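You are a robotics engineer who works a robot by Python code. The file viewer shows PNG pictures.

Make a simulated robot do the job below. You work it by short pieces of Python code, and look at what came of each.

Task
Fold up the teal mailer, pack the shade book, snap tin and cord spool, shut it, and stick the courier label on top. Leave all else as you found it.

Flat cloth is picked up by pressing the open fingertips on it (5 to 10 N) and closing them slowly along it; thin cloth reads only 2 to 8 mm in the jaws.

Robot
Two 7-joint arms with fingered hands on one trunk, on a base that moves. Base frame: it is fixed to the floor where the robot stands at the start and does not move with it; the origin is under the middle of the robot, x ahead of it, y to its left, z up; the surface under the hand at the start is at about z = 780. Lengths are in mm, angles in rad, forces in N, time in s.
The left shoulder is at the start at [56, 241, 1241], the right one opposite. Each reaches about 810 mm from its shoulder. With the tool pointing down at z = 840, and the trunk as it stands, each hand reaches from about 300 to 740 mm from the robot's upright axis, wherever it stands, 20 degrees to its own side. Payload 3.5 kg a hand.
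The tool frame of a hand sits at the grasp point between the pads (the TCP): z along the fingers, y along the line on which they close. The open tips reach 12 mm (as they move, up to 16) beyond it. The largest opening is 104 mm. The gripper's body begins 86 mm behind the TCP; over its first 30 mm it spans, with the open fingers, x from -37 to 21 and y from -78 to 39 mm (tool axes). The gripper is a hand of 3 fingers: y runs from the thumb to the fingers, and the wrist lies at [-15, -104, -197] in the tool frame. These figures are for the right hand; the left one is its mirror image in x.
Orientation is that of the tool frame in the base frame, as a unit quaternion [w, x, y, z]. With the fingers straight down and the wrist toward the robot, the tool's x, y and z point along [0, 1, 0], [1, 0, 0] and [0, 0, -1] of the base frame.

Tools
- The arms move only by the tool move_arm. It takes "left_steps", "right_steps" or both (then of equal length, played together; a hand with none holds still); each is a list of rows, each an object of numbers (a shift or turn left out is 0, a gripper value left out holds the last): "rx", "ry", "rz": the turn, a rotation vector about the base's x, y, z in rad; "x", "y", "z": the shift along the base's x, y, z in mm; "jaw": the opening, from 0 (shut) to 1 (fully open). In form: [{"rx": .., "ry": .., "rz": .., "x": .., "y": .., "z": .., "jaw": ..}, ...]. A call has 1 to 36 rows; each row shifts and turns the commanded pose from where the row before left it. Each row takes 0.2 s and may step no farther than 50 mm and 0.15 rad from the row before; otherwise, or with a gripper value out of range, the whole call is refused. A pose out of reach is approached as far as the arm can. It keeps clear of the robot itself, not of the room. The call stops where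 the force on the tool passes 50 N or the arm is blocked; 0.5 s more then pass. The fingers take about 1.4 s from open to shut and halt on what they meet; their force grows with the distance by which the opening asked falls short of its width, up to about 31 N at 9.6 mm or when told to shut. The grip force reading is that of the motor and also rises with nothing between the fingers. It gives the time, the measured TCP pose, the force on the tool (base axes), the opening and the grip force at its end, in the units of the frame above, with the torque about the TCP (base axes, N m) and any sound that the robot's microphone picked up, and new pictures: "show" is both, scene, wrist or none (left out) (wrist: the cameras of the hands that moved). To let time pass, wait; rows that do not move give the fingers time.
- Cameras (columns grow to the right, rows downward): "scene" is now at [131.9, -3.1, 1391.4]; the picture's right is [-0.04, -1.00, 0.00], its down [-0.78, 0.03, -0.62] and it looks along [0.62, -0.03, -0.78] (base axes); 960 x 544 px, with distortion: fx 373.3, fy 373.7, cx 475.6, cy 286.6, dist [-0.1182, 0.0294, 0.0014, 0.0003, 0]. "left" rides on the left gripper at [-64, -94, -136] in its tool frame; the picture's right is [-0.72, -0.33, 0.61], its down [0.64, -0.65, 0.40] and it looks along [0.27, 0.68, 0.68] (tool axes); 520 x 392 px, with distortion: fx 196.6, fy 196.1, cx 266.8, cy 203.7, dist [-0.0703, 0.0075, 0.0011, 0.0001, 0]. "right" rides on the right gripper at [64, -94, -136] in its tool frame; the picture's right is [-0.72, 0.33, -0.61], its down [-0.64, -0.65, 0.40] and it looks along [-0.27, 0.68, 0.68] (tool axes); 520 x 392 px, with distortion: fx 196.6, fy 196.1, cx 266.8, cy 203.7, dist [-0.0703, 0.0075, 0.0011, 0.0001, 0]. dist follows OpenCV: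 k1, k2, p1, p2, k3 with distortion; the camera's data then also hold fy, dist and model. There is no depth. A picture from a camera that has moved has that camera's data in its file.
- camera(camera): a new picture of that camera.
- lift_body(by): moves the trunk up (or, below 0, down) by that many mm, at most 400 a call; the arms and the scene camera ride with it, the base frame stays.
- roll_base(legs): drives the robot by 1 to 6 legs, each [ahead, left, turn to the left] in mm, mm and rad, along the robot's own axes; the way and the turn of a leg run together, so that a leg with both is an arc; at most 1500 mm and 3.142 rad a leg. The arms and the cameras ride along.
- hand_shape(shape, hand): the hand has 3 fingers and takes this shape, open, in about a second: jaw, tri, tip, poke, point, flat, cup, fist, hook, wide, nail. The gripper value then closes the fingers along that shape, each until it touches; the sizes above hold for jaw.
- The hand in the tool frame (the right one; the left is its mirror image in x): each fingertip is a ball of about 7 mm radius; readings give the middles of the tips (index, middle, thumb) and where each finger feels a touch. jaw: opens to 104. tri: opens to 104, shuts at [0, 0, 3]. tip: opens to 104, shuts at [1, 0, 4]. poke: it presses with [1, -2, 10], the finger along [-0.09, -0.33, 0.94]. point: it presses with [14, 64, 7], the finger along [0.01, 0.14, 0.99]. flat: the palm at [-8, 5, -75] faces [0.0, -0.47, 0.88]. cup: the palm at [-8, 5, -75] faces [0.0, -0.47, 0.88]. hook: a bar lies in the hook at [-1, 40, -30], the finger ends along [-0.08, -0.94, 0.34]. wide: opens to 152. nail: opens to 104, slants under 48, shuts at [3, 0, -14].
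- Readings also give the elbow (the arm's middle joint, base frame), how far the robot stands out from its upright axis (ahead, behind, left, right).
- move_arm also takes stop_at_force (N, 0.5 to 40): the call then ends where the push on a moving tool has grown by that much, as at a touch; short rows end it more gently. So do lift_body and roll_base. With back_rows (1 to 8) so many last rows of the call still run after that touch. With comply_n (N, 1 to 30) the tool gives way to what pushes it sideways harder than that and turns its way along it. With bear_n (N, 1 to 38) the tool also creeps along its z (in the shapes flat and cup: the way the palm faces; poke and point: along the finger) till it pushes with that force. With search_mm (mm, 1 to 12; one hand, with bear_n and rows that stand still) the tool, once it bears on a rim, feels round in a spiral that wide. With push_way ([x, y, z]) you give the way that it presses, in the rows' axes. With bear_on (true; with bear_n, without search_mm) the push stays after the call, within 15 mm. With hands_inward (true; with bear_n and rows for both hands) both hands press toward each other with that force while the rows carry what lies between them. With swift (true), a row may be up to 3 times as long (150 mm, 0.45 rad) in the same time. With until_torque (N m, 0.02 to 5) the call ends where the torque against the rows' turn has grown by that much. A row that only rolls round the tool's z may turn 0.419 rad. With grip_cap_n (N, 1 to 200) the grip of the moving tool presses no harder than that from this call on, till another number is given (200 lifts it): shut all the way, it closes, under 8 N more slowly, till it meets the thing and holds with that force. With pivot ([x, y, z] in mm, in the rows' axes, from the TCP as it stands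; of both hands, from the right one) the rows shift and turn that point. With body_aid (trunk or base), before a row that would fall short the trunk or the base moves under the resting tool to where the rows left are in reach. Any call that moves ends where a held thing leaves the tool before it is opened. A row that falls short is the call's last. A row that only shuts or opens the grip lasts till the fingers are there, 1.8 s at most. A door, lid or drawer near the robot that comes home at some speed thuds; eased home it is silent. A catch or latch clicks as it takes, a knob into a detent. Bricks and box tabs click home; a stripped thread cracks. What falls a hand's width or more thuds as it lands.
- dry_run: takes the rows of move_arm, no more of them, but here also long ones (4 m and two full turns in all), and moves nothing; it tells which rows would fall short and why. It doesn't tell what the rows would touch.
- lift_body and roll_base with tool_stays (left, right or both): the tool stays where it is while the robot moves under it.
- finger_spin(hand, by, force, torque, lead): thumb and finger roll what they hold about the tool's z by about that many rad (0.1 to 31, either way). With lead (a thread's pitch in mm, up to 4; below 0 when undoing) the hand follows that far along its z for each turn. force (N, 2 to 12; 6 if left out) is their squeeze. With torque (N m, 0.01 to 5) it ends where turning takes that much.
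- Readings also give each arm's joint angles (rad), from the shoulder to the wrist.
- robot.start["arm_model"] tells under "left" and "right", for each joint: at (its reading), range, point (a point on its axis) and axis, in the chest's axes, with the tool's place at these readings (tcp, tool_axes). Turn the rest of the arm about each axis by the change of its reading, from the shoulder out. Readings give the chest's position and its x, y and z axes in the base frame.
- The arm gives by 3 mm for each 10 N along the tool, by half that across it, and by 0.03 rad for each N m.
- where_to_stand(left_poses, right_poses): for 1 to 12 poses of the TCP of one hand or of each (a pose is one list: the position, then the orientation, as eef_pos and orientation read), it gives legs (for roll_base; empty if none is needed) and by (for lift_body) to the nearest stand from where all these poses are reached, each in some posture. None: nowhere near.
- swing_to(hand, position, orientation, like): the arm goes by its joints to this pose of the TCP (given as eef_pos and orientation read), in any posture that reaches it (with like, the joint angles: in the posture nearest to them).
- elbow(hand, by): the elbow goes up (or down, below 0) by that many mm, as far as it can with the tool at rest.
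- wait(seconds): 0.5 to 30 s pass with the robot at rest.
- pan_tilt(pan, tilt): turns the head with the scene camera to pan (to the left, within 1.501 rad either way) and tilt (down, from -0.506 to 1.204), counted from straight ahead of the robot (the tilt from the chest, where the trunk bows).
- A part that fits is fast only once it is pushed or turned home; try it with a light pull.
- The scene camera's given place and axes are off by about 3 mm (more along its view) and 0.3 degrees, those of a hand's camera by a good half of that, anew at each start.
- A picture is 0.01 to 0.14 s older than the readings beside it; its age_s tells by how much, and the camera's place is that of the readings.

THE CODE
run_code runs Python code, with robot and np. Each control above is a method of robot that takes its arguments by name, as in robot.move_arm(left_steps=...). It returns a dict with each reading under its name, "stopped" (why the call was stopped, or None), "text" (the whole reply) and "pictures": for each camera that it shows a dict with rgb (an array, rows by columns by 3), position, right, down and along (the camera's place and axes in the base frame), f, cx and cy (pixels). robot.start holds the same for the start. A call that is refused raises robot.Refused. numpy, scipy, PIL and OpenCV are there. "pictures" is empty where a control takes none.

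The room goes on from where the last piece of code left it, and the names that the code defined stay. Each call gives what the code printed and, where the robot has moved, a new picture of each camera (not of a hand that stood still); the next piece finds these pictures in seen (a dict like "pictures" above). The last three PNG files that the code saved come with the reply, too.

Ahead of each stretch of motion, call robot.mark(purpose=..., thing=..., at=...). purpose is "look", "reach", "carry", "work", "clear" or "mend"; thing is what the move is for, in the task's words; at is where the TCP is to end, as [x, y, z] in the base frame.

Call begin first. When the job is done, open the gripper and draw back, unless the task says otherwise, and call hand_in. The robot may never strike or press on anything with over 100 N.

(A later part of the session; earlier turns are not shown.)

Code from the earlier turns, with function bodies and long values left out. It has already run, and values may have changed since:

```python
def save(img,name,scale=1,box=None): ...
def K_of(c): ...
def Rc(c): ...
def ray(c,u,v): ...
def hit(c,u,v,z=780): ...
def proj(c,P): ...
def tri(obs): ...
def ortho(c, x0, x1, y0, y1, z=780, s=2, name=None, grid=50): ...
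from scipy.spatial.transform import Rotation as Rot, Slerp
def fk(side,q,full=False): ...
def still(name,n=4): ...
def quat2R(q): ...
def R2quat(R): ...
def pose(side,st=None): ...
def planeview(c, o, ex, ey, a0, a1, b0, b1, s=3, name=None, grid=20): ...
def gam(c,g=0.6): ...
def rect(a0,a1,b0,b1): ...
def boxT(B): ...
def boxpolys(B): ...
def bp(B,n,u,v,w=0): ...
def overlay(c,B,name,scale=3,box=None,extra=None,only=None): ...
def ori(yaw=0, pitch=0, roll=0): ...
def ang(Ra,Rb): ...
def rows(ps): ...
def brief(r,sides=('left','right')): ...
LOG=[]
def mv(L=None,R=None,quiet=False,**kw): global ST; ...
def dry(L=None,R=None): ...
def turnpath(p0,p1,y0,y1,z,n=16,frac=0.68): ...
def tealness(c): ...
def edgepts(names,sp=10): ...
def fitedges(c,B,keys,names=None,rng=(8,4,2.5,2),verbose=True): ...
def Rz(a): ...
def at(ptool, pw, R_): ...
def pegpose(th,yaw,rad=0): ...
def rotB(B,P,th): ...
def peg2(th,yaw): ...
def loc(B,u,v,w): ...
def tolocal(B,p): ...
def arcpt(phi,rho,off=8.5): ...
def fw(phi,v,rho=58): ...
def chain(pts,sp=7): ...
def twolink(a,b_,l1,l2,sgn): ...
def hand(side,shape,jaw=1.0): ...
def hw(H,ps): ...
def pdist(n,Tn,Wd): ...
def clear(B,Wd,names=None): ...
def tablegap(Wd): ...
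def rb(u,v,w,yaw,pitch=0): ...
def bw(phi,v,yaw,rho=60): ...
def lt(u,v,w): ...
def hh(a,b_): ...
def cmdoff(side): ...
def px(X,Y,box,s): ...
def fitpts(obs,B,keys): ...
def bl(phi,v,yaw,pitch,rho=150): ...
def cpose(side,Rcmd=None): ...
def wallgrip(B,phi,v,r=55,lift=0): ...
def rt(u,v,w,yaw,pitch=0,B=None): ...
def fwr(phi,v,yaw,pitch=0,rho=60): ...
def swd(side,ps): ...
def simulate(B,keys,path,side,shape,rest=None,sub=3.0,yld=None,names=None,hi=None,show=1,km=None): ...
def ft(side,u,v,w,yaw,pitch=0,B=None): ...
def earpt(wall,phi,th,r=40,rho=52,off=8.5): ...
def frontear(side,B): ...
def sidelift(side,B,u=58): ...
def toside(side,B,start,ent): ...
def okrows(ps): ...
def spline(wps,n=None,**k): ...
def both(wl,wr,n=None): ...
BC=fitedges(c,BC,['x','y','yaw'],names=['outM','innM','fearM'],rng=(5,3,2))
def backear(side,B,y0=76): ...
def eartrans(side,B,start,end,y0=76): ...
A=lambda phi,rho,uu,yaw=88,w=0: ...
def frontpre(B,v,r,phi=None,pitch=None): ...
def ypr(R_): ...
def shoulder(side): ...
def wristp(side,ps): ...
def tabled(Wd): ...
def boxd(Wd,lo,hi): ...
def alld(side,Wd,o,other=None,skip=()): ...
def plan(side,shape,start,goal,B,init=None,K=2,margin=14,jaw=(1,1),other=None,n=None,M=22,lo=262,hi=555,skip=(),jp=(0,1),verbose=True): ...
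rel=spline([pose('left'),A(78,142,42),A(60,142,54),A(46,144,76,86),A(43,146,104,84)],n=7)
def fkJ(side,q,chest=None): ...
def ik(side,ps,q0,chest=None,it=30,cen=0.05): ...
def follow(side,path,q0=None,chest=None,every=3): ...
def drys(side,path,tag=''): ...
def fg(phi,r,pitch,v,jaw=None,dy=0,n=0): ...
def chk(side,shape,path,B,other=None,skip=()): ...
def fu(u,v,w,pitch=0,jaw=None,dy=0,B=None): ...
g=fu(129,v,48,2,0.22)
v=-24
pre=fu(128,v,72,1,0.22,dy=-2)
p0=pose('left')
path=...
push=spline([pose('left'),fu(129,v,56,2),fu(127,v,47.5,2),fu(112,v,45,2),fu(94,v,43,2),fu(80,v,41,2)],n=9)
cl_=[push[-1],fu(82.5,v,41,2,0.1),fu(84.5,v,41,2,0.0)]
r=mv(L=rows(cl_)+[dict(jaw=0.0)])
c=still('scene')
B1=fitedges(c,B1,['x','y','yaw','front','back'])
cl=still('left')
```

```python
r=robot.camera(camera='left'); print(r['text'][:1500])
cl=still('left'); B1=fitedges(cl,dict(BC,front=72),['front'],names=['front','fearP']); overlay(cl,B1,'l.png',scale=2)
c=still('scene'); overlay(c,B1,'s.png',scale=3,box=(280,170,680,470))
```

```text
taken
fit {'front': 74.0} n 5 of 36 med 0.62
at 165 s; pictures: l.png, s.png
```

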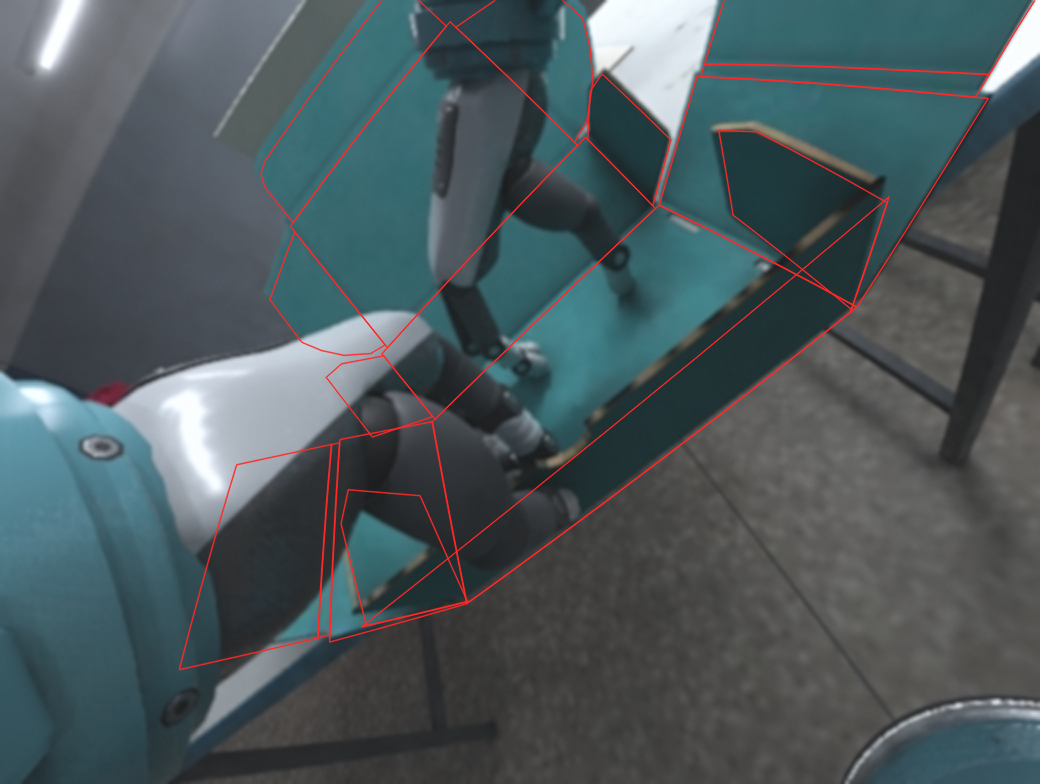

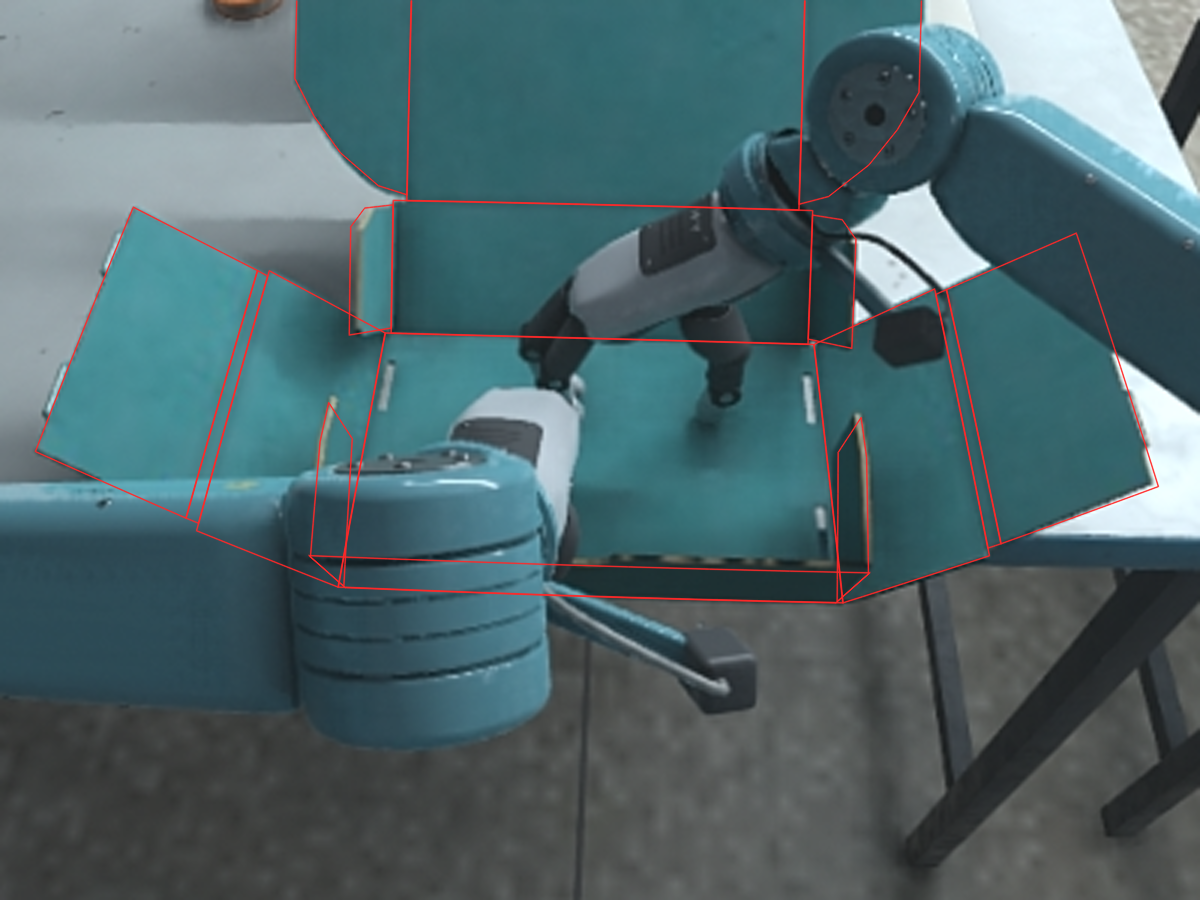

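```python
ST=robot.wait(seconds=0.5); LOG.append(ST['text']); brief(ST); print(ST['left_fingertips'])
```

```text
t 166.0 stopped: None
left [ 307.2 -305.3  824.7] z-axis [0.04, -0.01, -1.0] y-axis [1.0, -0.03, 0.04] F [1.4, -0.2, 0.3] M [-0.01, -0.1, -0.01] w 3.1 g 30.7 q [1.09, 0.35, -1.42, 2.18, 0.29, -1.83, 1.48] elbow [210.3, -9.3, 960.2]
right [ 420.4 -358.6  795.3] z-axis [0.01, 0.0, -1.0] y-axis [0.03, 1.0, 0.0] F [-0.5, -0.8, 21.0] M [0.14, -0.01, 0.06] w 60.9 g 0.9 q [1.13, 0.35, -1.05, 1.35, 1.38, -1.19, -0.79] elbow [223.4, -651.9, 979.1]
  >> left_mean force: [0.77, -0.98, 0.16]
  >> left_touch: [[-6.3, -4.3, 2.8], [16.1, -2.5, 5.5], [0.6, -6.0, -0.3]]
  >> right_mean force: [-0.27, 0.09, 20.44]
  >> right_still pressing with: 20
  >> right_touch: [[10.5, 38.6, 12.5], [-7.5, 37.3, 12.2], [4.1, -42.9, 12.1]]
[[-6.5, -0.3, 2.4], [13.1, 1.1, 1.7], [0.4, -11.8, 1.0]]
at 166 s; pictures: scene
```

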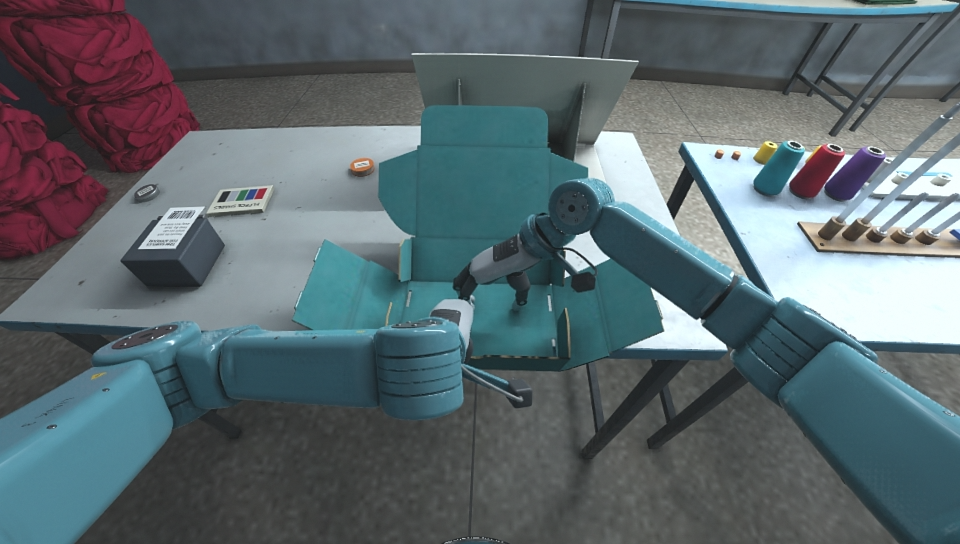

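```python
BC.update(x=391.0,yaw=178.35,front=87,back=42.5,outM=42)
def rotcrease(ps,B,wall,dphi):
    s=1 if wall=='front' else -1
    c0=loc(B,82*s,0,0); ax=Rz(B['yaw'])@np.array([0,-s,0.]); Q=Rot.from_rotvec(ax*np.radians(dphi)).as_matrix()
    return (c0+Q@(ps[0]-c0),Q@ps[1])+tuple(ps[2:])
o=boxT(BC)
def ppt(B,n,a,b_,h=0): o=boxT(B); return o[n][0]@np.array([a,b_,h])+o[n][1]
ge=ppt(BC,'bearP',-82-40,122+50); nrm=o['bearP'][0][:,2]; print(tolocal(BC,ge) if True else '',nrm)
Rg=ori(88,0,0); Rg=Rot.from_rotvec(Rz(BC['yaw'])@np.array([0,1,0.])*np.radians(-10)).as_matrix()@Rg
# align tool y with the ear normal
ax_=np.cross(Rg[:,1],nrm); Rg=Rot.from_rotvec(ax_/np.linalg.norm(ax_)*np.arcsin(np.linalg.norm(ax_))*0.8).as_matrix()@Rg
gR=(ge,Rg,0.25); print(ypr(Rg),Rg[:,2])
preR=(ge-Rg[:,2]*48,Rg,0.25)
c0=cpose('right',ori(88,-0.5)); print(c0[0])
pathR=spline([(c0[0],c0[1],0.6),(c0[0]+[2,-4,40],c0[1],0.5),(np.array([448,-400,895.]),ori(88,0,4),0.3),preR,gR],n=13)
LW=hw(hand('left','jaw',0),pose('left'))
chk('right','jaw',pathR,BC,other=LW)
turnR=[rotcrease((gR[0],gR[1],0.0),BC,'back',d) for d in np.linspace(0,43.5,9)]
for d,p in zip(np.linspace(0,43.5,9),turnR):
    Bq=dict(BC,back=42.5+d); W=hw(hand('right','jaw',0),p); cl=clear(Bq,W); cl.pop('bearP'); k=min(cl,key=cl.get); print(np.round(p[0]),k,cl[k],hh(W,LW),swd('right',p))
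drys('right',pathR+turnR[1:]); follow('right',pathR+turnR[1:],every=5)
```

```text
[-78.  128.1  63.6] [-0.1  1.   0.1]
[92.8  4.2  9.8] [-0.2  0.1 -1. ]
[ 419.2 -361.1  783.4]
base:-8/493 base:-1/490 base:19/485 base:39/483 bearP:50/485 bearP:49/491 bearP:44/499 bearP:33/509 bearP:12/524 bearP:7/540 bearP:16/553 bearP:12/554 bearP:11/554 bearP:10/553
[ 465. -462.  846.] outP 30.6 151 553
[ 459. -462.  846.] outP 30.1 145 529
[ 453. -462.  844.] outP 29.2 139 505
[ 448. -462.  843.] outP 27.9 133 482
[ 442. -461.  840.] outP 26.2 128 459
[ 437. -461.  837.] outP 24.2 123 438
[ 432. -461.  834.] outP 21.7 119 418
[ 427. -461.  830.] innP 14.4 115 400
[ 423. -461.  826.] innP 4.0 113 384
 every row is in reach
0 [1.12, 0.34, -1.06, 1.32, 1.38, -1.18, -0.8] err 0 elbow [ 221. -649.  976.]
5 [1.29, 0.38, -1.0, 1.34, 1.51, -1.36, -0.74] err 0 elbow [ 242. -660. 1022.]
10 [1.42, 0.36, -0.97, 0.84, 1.74, -1.58, -1.14] err 0 elbow [ 256. -655. 1058.]
15 [1.24, 0.53, -1.0, 1.24, 1.67, -1.33, -1.11] err 0 elbow [ 221. -703. 1018.]
20 [1.01, 0.79, -1.01, 1.83, 1.29, -0.89, -0.99] err 0 elbow [ 156. -770.  994.]
21 [0.96, 0.82, -1.02, 1.9, 1.17, -0.81, -0.97] err 0 elbow [ 143. -777.  989.]
at 166 s; pictures: scene
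```

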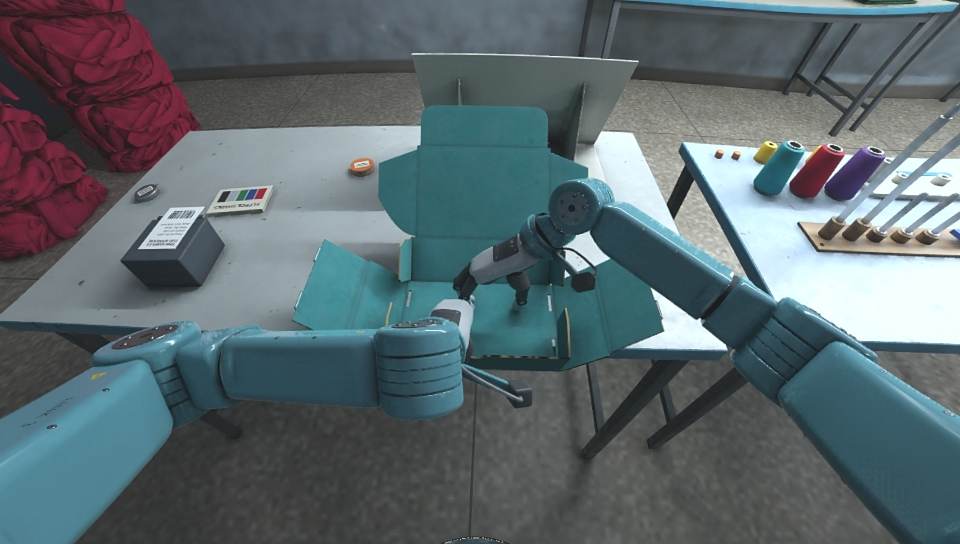

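```python
pl=pose('left'); print(tolocal(BC,pl[0]))
tl=fu(78.0,v,42.3,-7)
robot.mark(purpose='work',thing='teal mailer front wall',at=[float(x) for x in tl[0]])
r=mv(L=rows(spline([pl,tl[:2]],n=3)))
print(r['left_fingertips'])
cl=still('left',2); B1=fitedges(cl,dict(BC,front=86),['front'],names=['front','fearP']); overlay(cl,B1,'l.png',scale=2)
robot.mark(purpose='reach',thing='teal mailer right back ear',at=[float(x) for x in preR[0]])
c0=cpose('right',ori(88,-0.5))
pathR=spline([(c0[0],c0[1],0.6),(c0[0]+[2,-4,42],c0[1],0.5),(np.array([446,-402,895.]),ori(88,0,4),0.3),preR],n=10)
r=mv(R=rows(pathR))
c=still('scene'); B1=fitedges(c,dict(BC,front=B1['front']),['x','y','yaw','back'])
overlay(c,B1,'s.png',scale=3,box=(280,170,680,470))
cr=still('right'); overlay(cr,B1,'r.png',scale=2)
```

```text
[ 84.5 -24.1  42.1]
t 167.2 stopped: None
left [ 313.7 -305.7  826.3] z-axis [-0.13, 0.01, -0.99] y-axis [0.99, -0.03, -0.13] F [-0.2, 0.7, 0.8] M [0.0, -0.1, 0.02] w 3.0 g 31.0 q [1.1, 0.33, -1.31, 2.08, 0.49, -1.82, 1.4] elbow [212.4, -16.9, 963.6]
right [ 420.4 -358.6  795.3] z-axis [0.01, 0.0, -1.0] y-axis [0.03, 1.0, 0.0] F [0.4, 0.5, 19.7] M [0.14, -0.02, 0.03] w 60.9 g 0.6 q [1.13, 0.35, -1.05, 1.35, 1.38, -1.19, -0.79] elbow [223.4, -651.9, 979.1]
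  >> left_touch: [[-6.0, -4.1, 2.5], [12.7, -2.7, 3.7], [-0.3, -7.3, -0.3]]
  >> right_still pressing with: 20
  >> right_touch: [[9.8, 38.6, 11.0], [-8.3, 36.8, 12.0], [3.6, -43.1, 12.1]]
  >> left joints allow a turn about the tool's z of: [4.189, -1.396]
[[-6.5, -0.3, 2.4], [9.9, 0.5, 1.1], [0.4, -11.8, 1.0]]
fit {'front': 83.1} n 10 of 36 med 0.38
t 169.6 stopped: None
left [ 313.8 -305.1  824.6] z-axis [-0.12, 0.01, -0.99] y-axis [0.99, -0.03, -0.12] F [-1.0, -0.5, 3.3] M [0.0, -0.07, 0.02] w 2.9 g 30.9 q [1.1, 0.33, -1.31, 2.08, 0.49, -1.82, 1.4] elbow [212.4, -16.9, 963.6]
right [ 473.5 -465.7  893.1] z-axis [-0.17, 0.06, -0.98] y-axis [-0.04, 1.0, 0.07] F [0.2, 0.0, -0.2] M [0.04, 0.01, -0.02] w 26.5 g 0.1 q [1.39, 0.34, -0.88, 0.86, 1.67, -1.62, -1.14] elbow [256.4, -652.2, 1049.8]
  >> left_touch: [[-6.1, -3.8, 3.2], [11.8, -4.2, 3.0], [-0.2, -6.8, 0.1]]
  >> right joints allow a turn about the tool's z of: [3.491, -0.175]
fit {'x': 391.8, 'y': -329.9, 'yaw': 178.1, 'back': 41.9} n 80 of 204 med 0.52
at 170 s; pictures: scene, right, left, l.png, s.png, r.png
```

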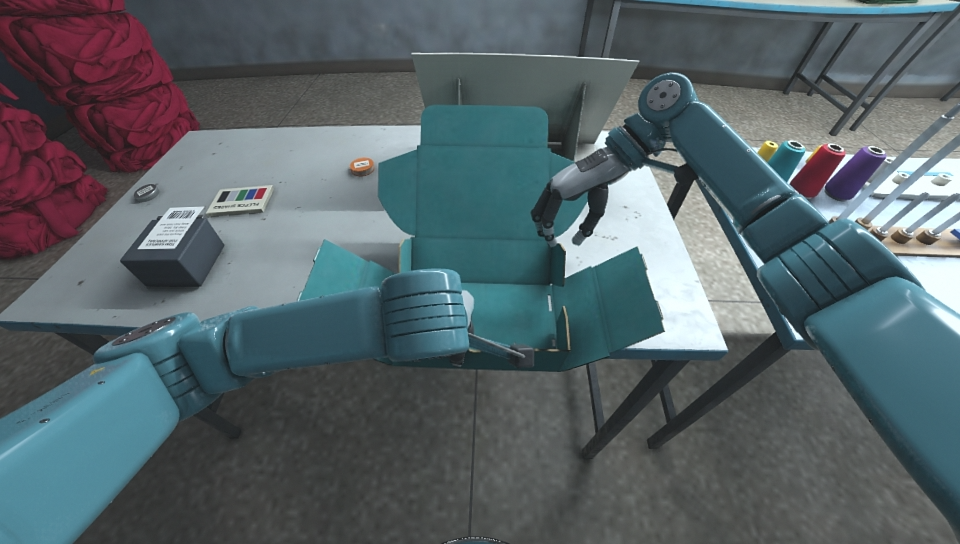

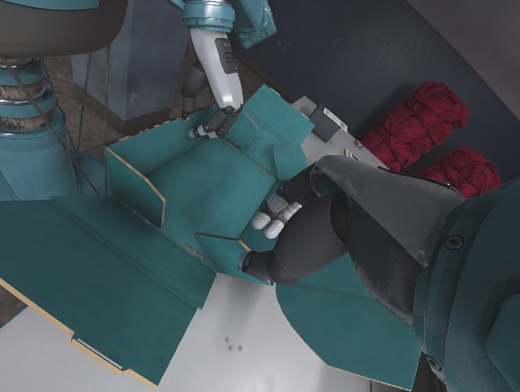

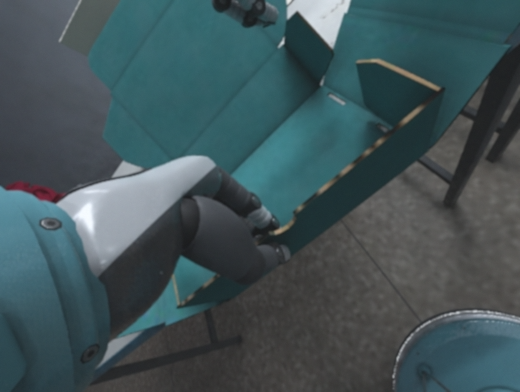

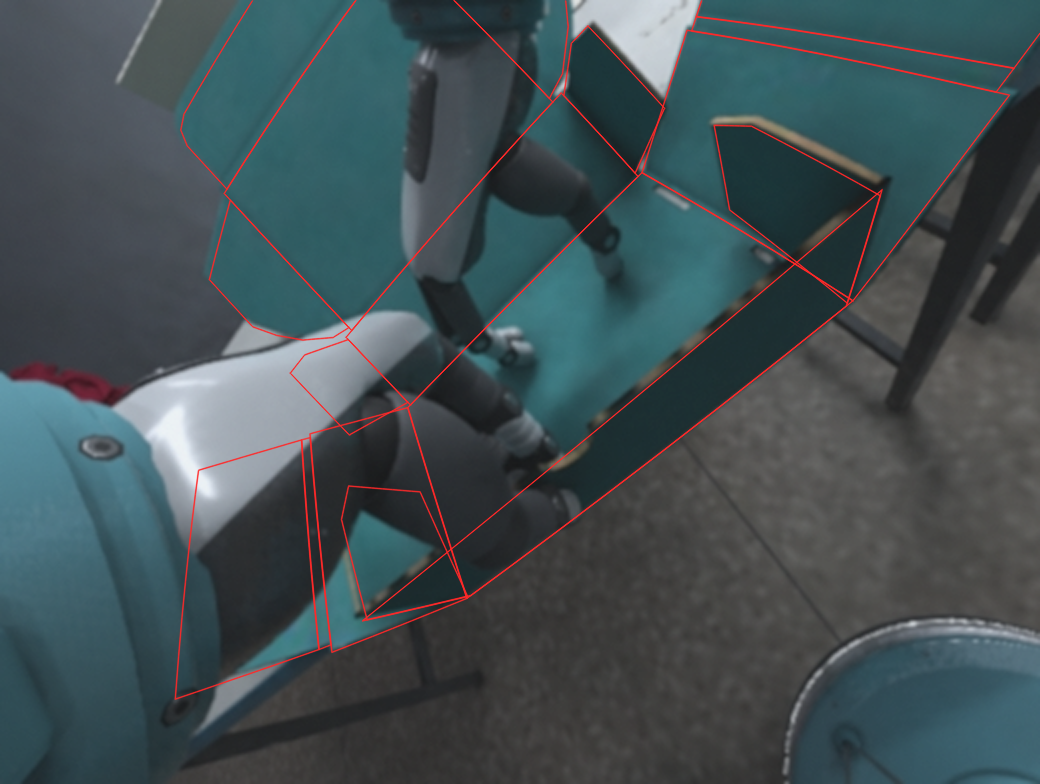

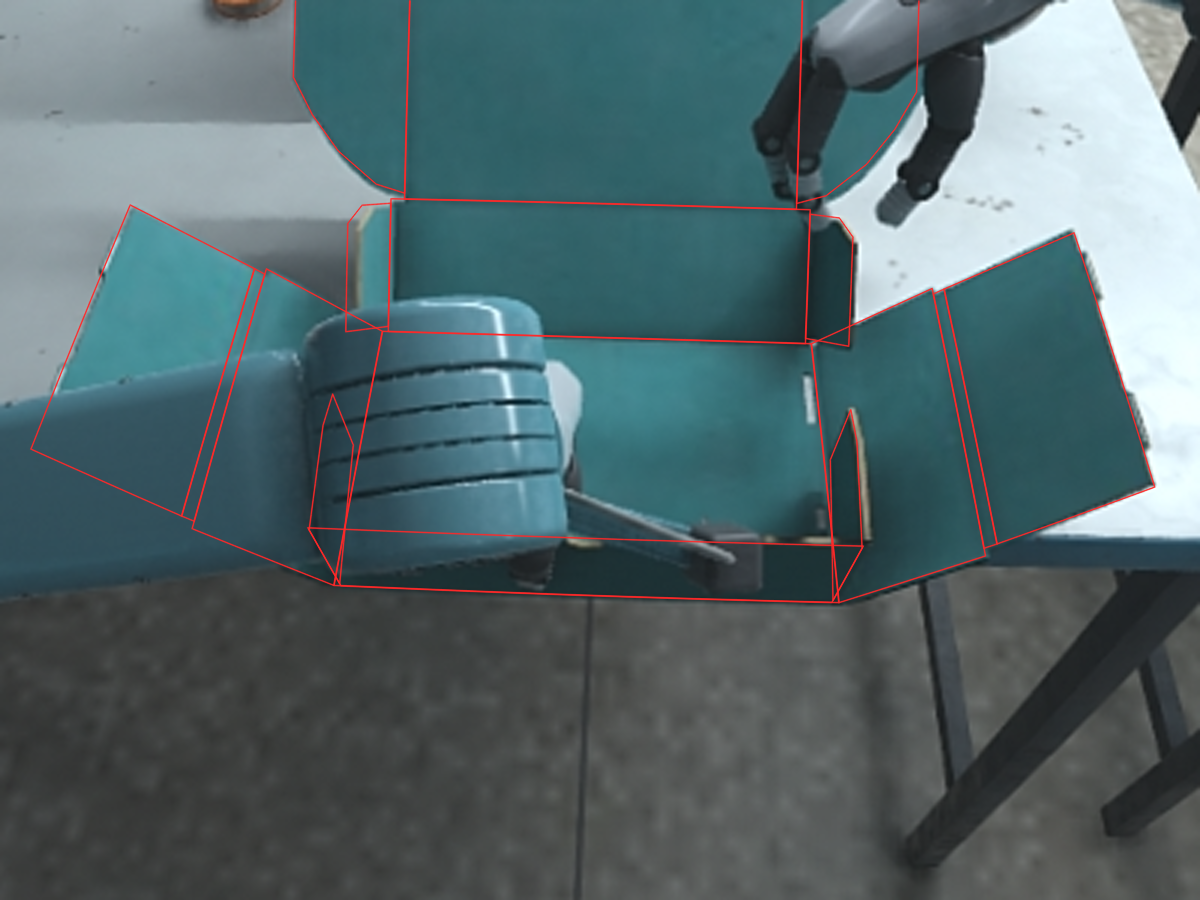

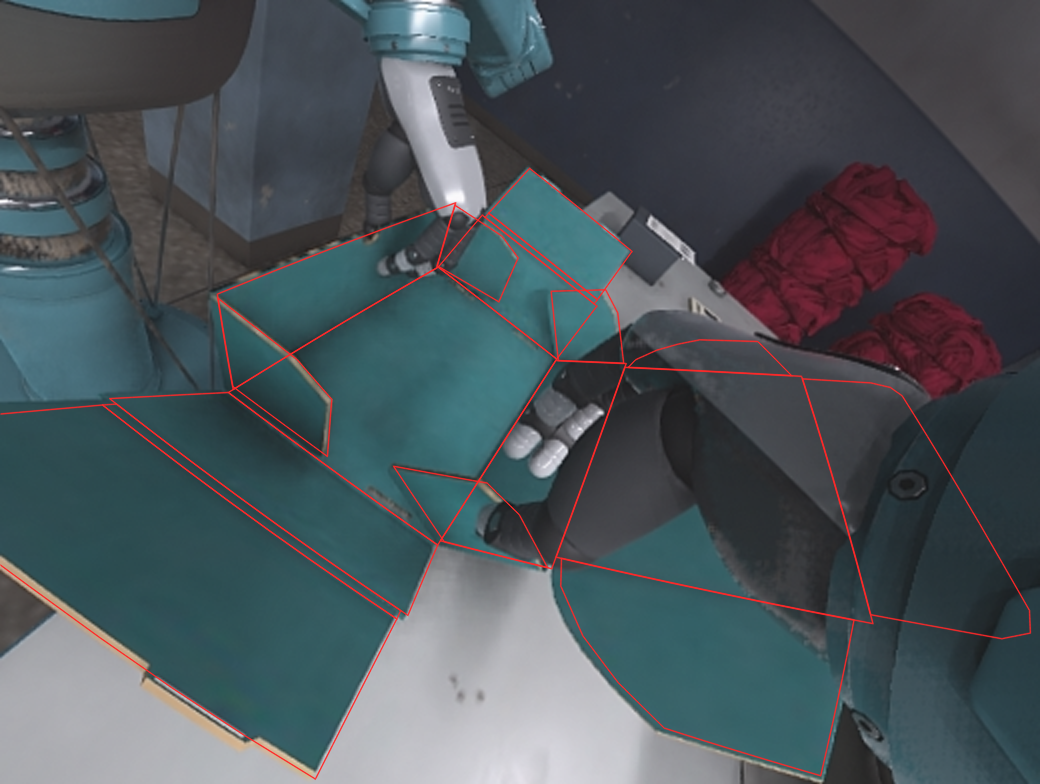

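```python
BC.update(x=391.4,y=-331.0,yaw=178.2,back=42,front=85.5)
ge=ppt(BC,'bearP',-82-40,122+50); gR=(ge,Rg,0.2)
robot.mark(purpose='reach',thing='teal mailer right back ear',at=[float(x) for x in ge])
pr=pose('right')
r=mv(R=rows(spline([(pr[0],pr[1],0.25),gR],n=4))+[dict(jaw=0.0)],quiet=True); print(r['right_fingertips'],r['right_finger_force'])
if r['right_finger_force']<15:
    ST=robot.wait(seconds=0.6); r=ST
brief(r,('right',)); print(r['right_fingertips'])
```

```text
[[5.9, 4.4, 4.4], [-10.8, 3.8, 3.5], [-0.6, -8.4, 3.4]] 30.8
t 172.0 stopped: None
right [ 465.9 -461.1  845.9] z-axis [-0.18, 0.06, -0.98] y-axis [-0.03, 1.0, 0.07] F [0.0, 0.0, 0.4] M [0.02, 0.04, 0.0] w 0.1 g 30.8 q [1.3, 0.34, -0.88, 0.86, 1.64, -1.56, -1.18] elbow [247.3, -647.5, 1026.8]
  >> left_touch: [[-5.9, -4.1, 3.4], [11.3, -3.7, 2.8], [0.1, -7.6, 0.0]]
  >> right_touch: [[6.2, -0.3, 4.5], [-11.5, -0.9, 4.1], [0.4, -2.0, 2.7]]
  >> right joints allow a turn about the tool's z of: [3.316, -0.175]
[[5.9, 4.4, 4.4], [-10.8, 3.8, 3.5], [-0.6, -8.4, 3.4]]
at 172 s; pictures: scene, right
```

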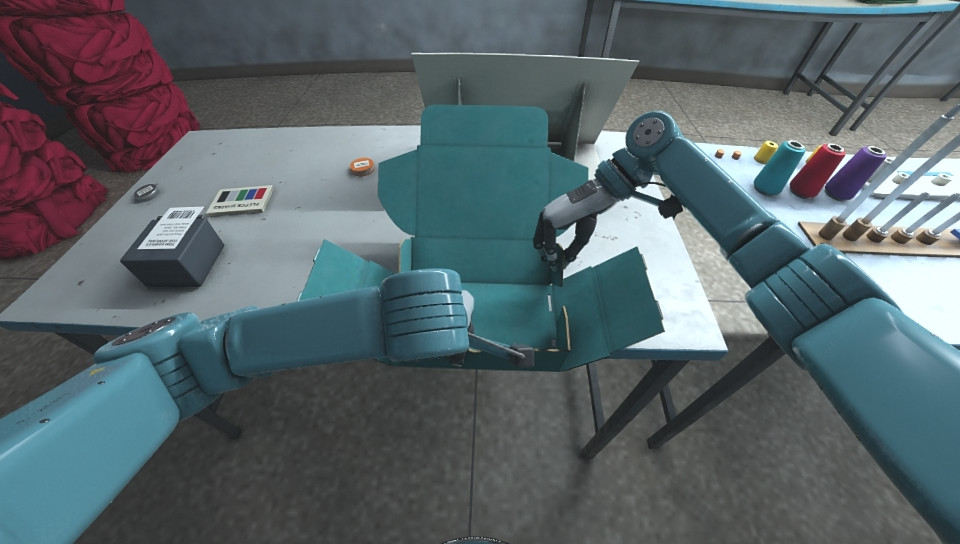

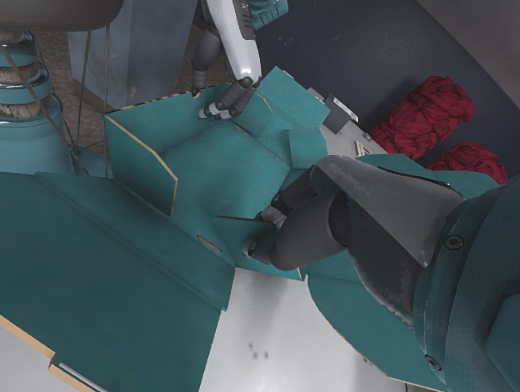

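```python
pr=pose('right')
e=np.linspace(0,1,11); e=0.6*e+0.4*(0.5-0.5*np.cos(np.pi*e))
turnR=[(rotcrease(pr,BC,'back',40*t)[0],rotcrease(pr,BC,'back',38*t)[1]) for t in e]
LW=hw(hand('left','jaw',0),pose('left'))
W=hw(hand('right','jaw',0),turnR[-1]); print(clear(dict(BC,back=82),W,['innP','outP','dustP','lid','fearP']),hh(W,LW))
robot.mark(purpose='work',thing='teal mailer back wall',at=[float(x) for x in turnR[-1][0]])
r=mv(R=rows(turnR)); print(r['right_fingertips'])
c=still('scene'); B1=fitedges(c,dict(BC,back=80),['x','y','yaw','back','lid'],rng=(14,8,4,2.5))
overlay(c,B1,'s.png',scale=2,box=(200,0,800,444))
```

```text
{'innP': 14.5, 'outP': 18.3, 'dustP': 44.7, 'lid': 42.9, 'fearP': 19.7} 109
t 174.4 stopped: None
left [ 313.8 -305.   824.5] z-axis [-0.12, 0.0, -0.99] y-axis [0.99, -0.03, -0.12] F [-0.5, 0.6, 3.2] M [-0.02, -0.06, 0.0] w 2.9 g 30.8 q [1.1, 0.33, -1.31, 2.08, 0.49, -1.82, 1.4] elbow [212.4, -16.9, 963.6]
right [ 426.8 -459.4  830.1] z-axis [0.46, 0.05, -0.89] y-axis [-0.07, 1.0, 0.02] F [-0.2, -0.8, -0.5] M [0.03, 0.03, -0.04] w 0.1 g 31.2 q [0.91, 0.75, -0.88, 1.83, 1.25, -0.98, -1.02] elbow [149.2, -760.4, 976.6]
  >> left_touch: [[-6.1, -4.0, 3.0], [11.7, -3.6, 2.7], [0.1, -8.4, 0.1]]
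  >> right_touch: [[6.6, 0.2, 3.4], [-9.1, -0.6, 4.1], [-0.2, -3.4, 3.4]]
  >> right joints allow a turn about the tool's z of: [1.92, -3.491]
[[5.9, 4.4, 4.4], [-9.7, 4.3, 4.7], [1.6, -7.6, 2.1]]
fit {'x': 388.3, 'y': -332.2, 'yaw': 177.6, 'back': 81.1, 'lid': -1.5} n 62 of 204 med 0.29
at 174 s; pictures: scene, right, s.png
```

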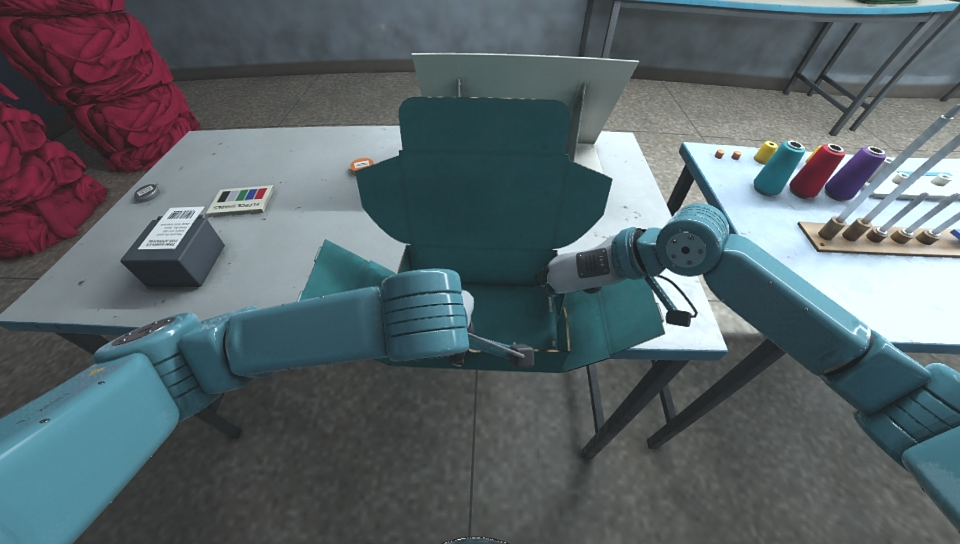

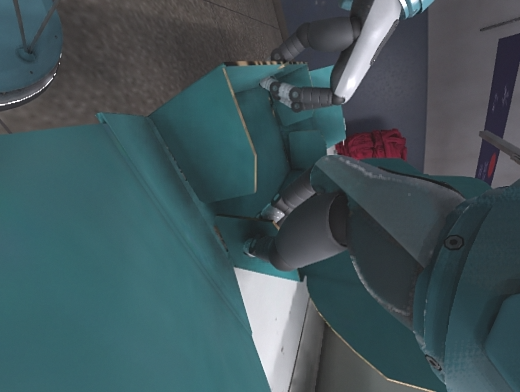

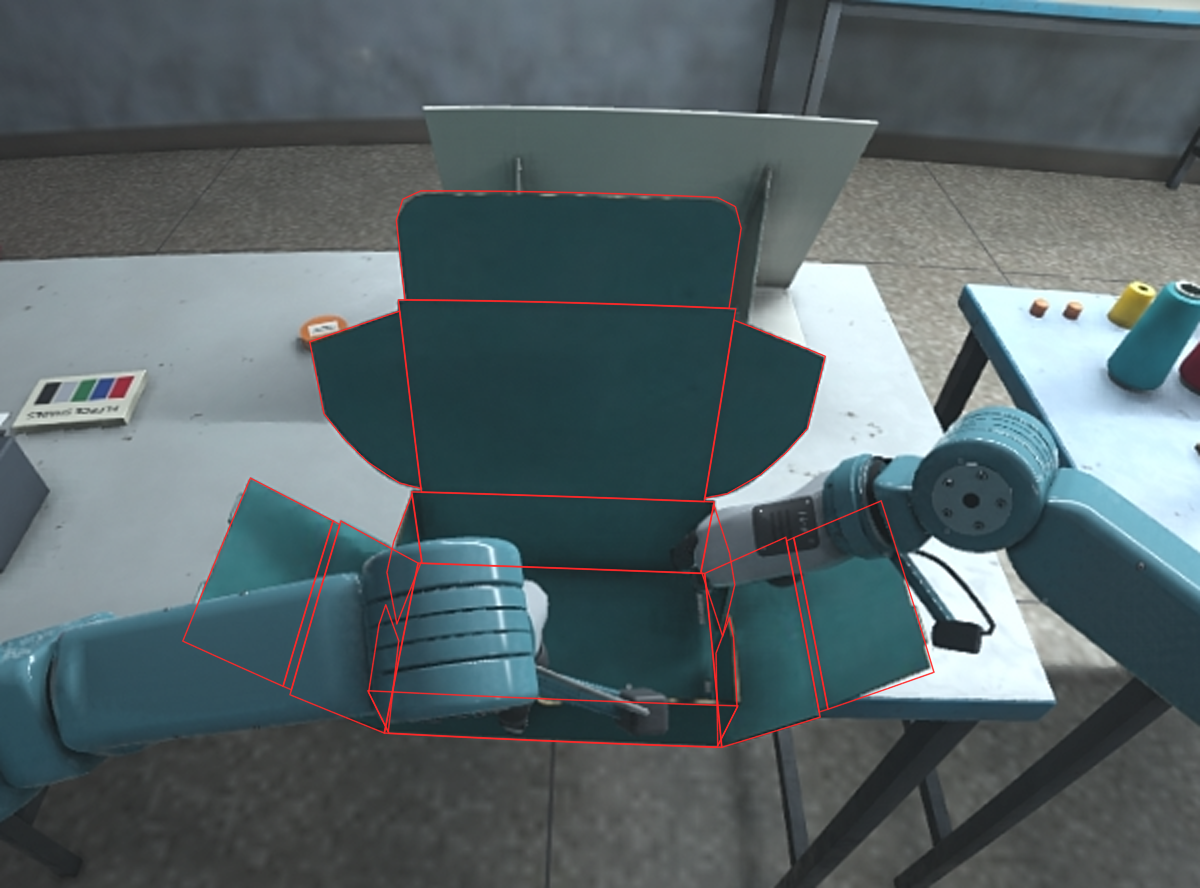

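```python
BC.update(x=388.8,y=-332,yaw=177.7,back=80.5,lid=-1)
pL0,pR0=pose('left'),pose('right'); rob0=list(ST['robot x, y, heading'])
robot.mark(purpose='carry',thing='teal mailer',at=[float(pL0[0][0]+258),float(pL0[0][1]),float(pL0[0][2])])
ST=robot.roll_base(legs=[[258,0,0]]); LOG.append(ST['text']); brief(ST); print(ST['robot x, y, heading'])
d=pose('left')[0]-pL0[0]; print(d,pose('right')[0]-pR0[0])
c=still('scene'); B1=fitedges(c,dict(BC,x=BC['x']+d[0],y=BC['y']+d[1]),['x','y','yaw','back','lid'],rng=(10,6,4,2.5))
overlay(c,B1,'s.png',scale=2,box=(200,0,800,444))
cr=still('right'); overlay(cr,B1,'r.png',scale=2)
```

```text
t 176.4 stopped: None
left [ 568.5 -306.2  825. ] z-axis [-0.12, 0.0, -0.99] y-axis [0.99, -0.03, -0.12] F [-1.5, 0.9, 3.5] M [0.03, -0.06, 0.0] w 2.9 g 31.1 q [1.1, 0.33, -1.31, 2.08, 0.49, -1.82, 1.4] elbow [468.7, -17.2, 966.4]
right [ 679.4 -458.6  830. ] z-axis [0.46, 0.05, -0.89] y-axis [-0.06, 1.0, 0.02] F [-1.2, -0.7, 2.4] M [-0.02, 0.02, -0.04] w 0.1 g 30.7 q [0.91, 0.75, -0.88, 1.83, 1.25, -0.98, -1.02] elbow [403.3, -760.8, 972.7]
  >> left_touch: [[-6.0, -4.0, 3.1], [11.7, -3.8, 4.4], [-0.4, -8.3, 0.6]]
  >> right_touch: [[5.7, 0.1, 4.3], [-8.9, -1.5, 3.6], [-0.4, -3.4, 3.2]]
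[151.3, -331.7, 0.001]
[254.7  -1.2   0.5] [252.6   0.8  -0.1]
fit {'x': 643.0, 'y': -332.0, 'yaw': 177.4, 'back': 76.7, 'lid': 6.3} n 64 of 204 med 0.45
at 176 s; pictures: scene, right, left, s.png, r.png
```

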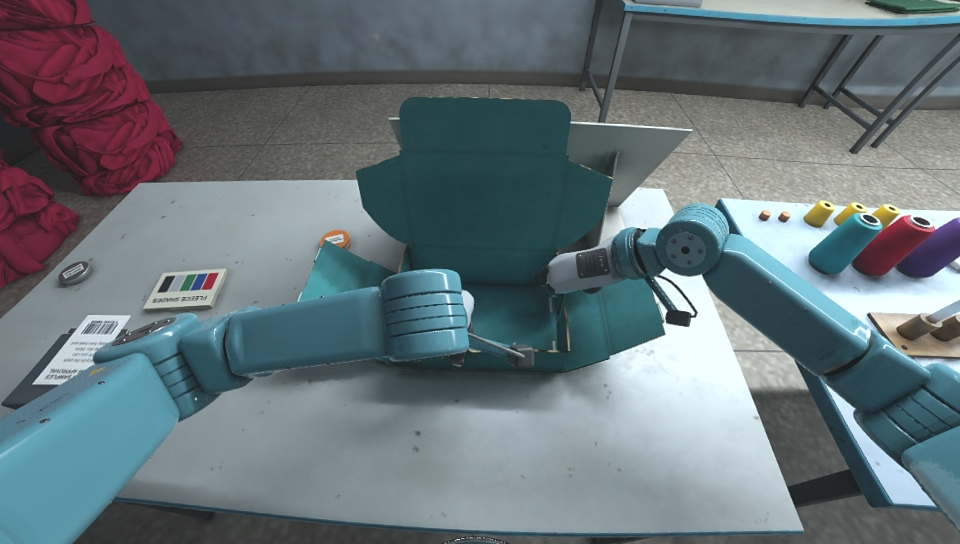

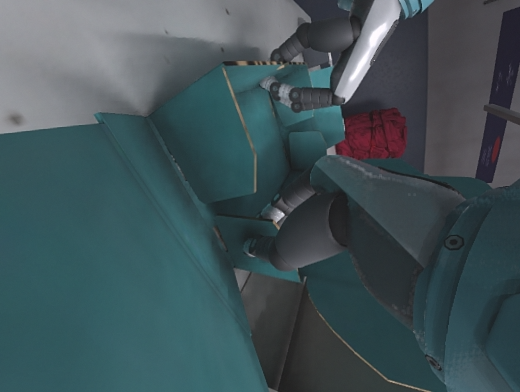

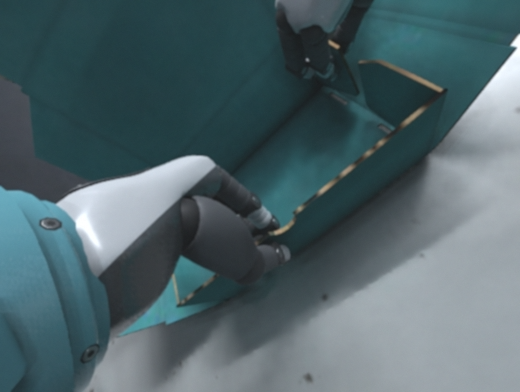

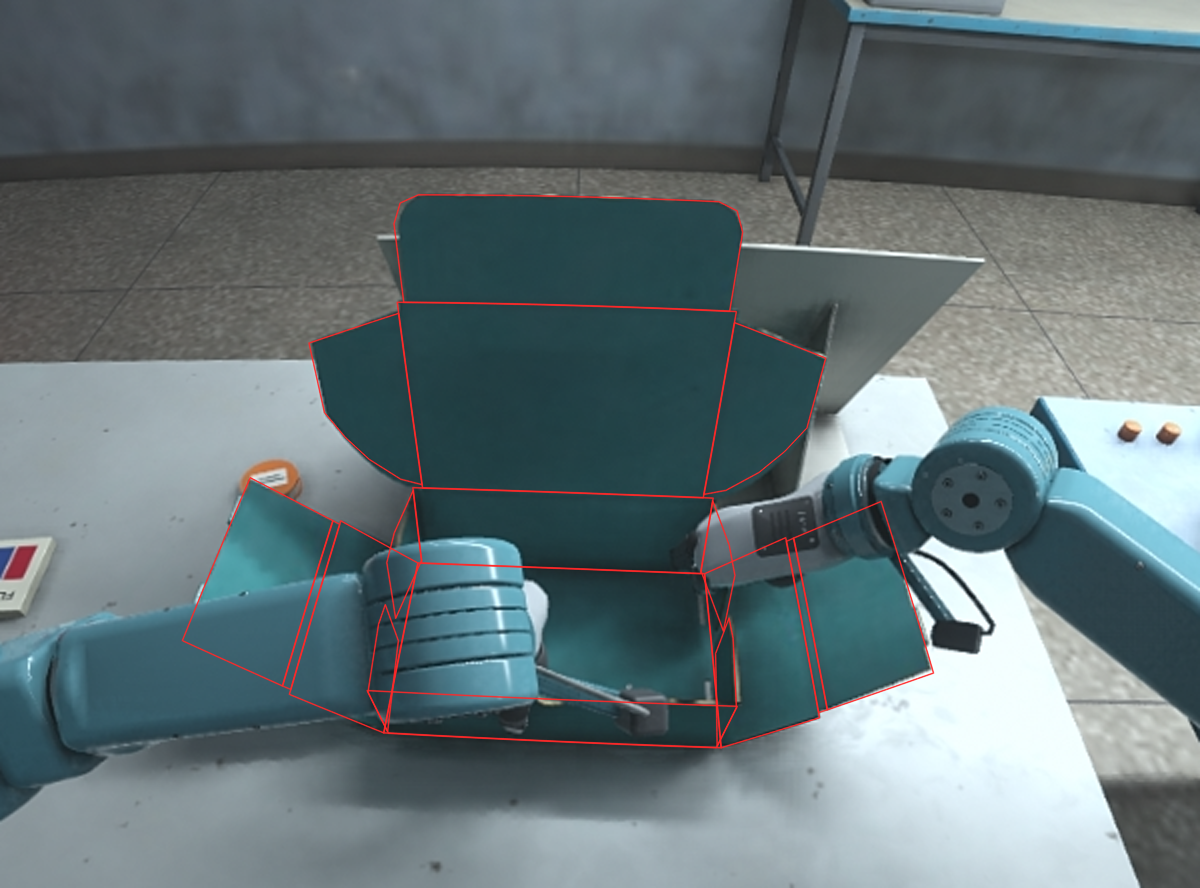

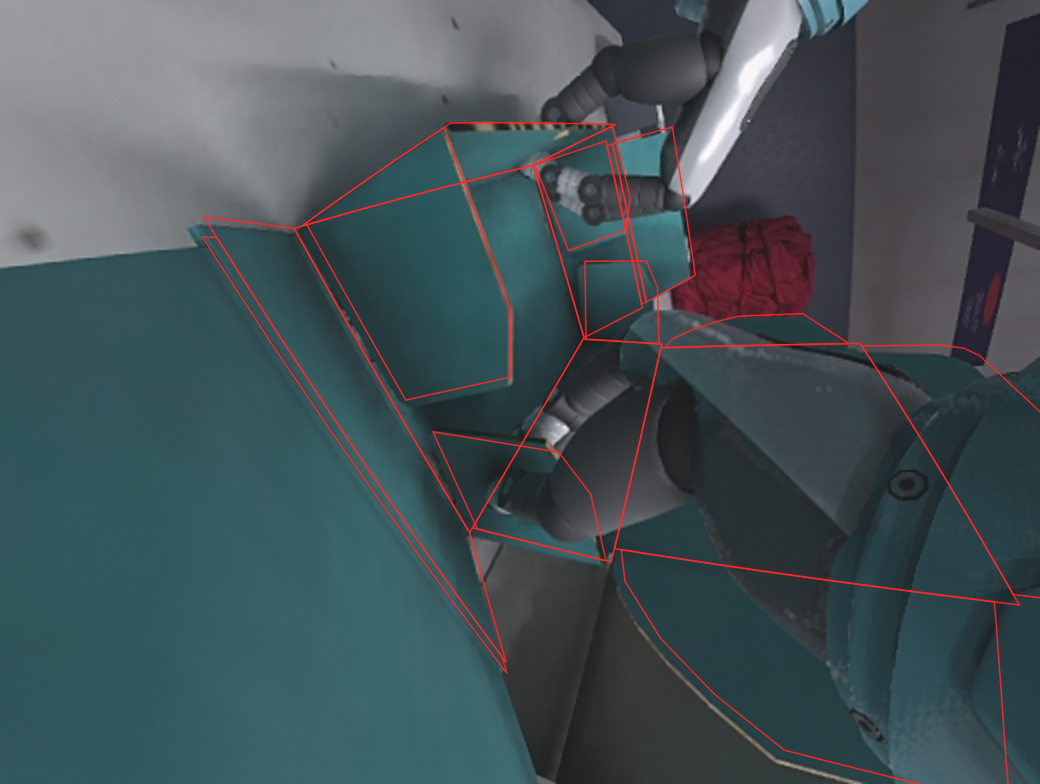

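```python
BC.update(x=643,y=-332,yaw=177.5,back=80.5,lid=0,outP=39)
print(c['position'],ST['chest position'])
for (u_,v_) in ((691,129.5),(389,118.5),(572,122.5)):
    print([np.round(hit(c,u_,v_,z)) for z in (1040,1047,1054)])
foot=[(760,-207,785),(748,-625,785),(953,-631,785),(965,-213,785)]
top=[(796,-207,1047),(784,-625,1047)]
cr2=dict(cr); cr2['rgb']=gam(cr['rgb']) if True else cr['rgb']
overlay(cr2,BC,'r.png',scale=4,box=(180,200,420,392),extra=[foot,top],only=['base'])
c2=dict(c); c2['rgb']=gam(c['rgb'])
overlay(c2,None,'s.png',scale=3,box=(360,90,720,330),extra=[foot,top])
```

```text
[ 316.8 -329.6 1289.1] [211.5, -329.9, 1142.7]
[array([ 797., -631., 1040.]), array([ 783., -622., 1047.]), array([ 770., -614., 1054.])]
[array([ 813., -208., 1040.]), array([ 799., -211., 1047.]), array([ 785., -214., 1054.])]
[array([ 802., -461., 1040.]), array([ 789., -457., 1047.]), array([ 775., -453., 1054.])]
Traceback (most recent call last):
  File "code85", line 7, in <module>
    cr2=dict(cr); cr2['rgb']=gam(cr['rgb']) if True else cr['rgb']
                             ~~~^^^^^^^^^^^
  File "code7", line 31, in gam
    c=dict(c); c['rgb']=(255*(c['rgb']/255.)**g).astype('u1'); return c
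ValueError: dictionary update sequence element #0 has length 520; 2 is required
at 176 s; pictures: none, as the robot has not moved
```

```python
top=[(799,-211,1047),(783,-622,1047)]
overlay(gam(cr),BC,'r.png',scale=4,box=(180,200,420,392),extra=[foot,top],only=['base'])
overlay(gam(c),None,'s.png',scale=3,box=(360,90,720,330),extra=[foot,top])
```

```text
at 176 s; pictures: r.png, s.png
```

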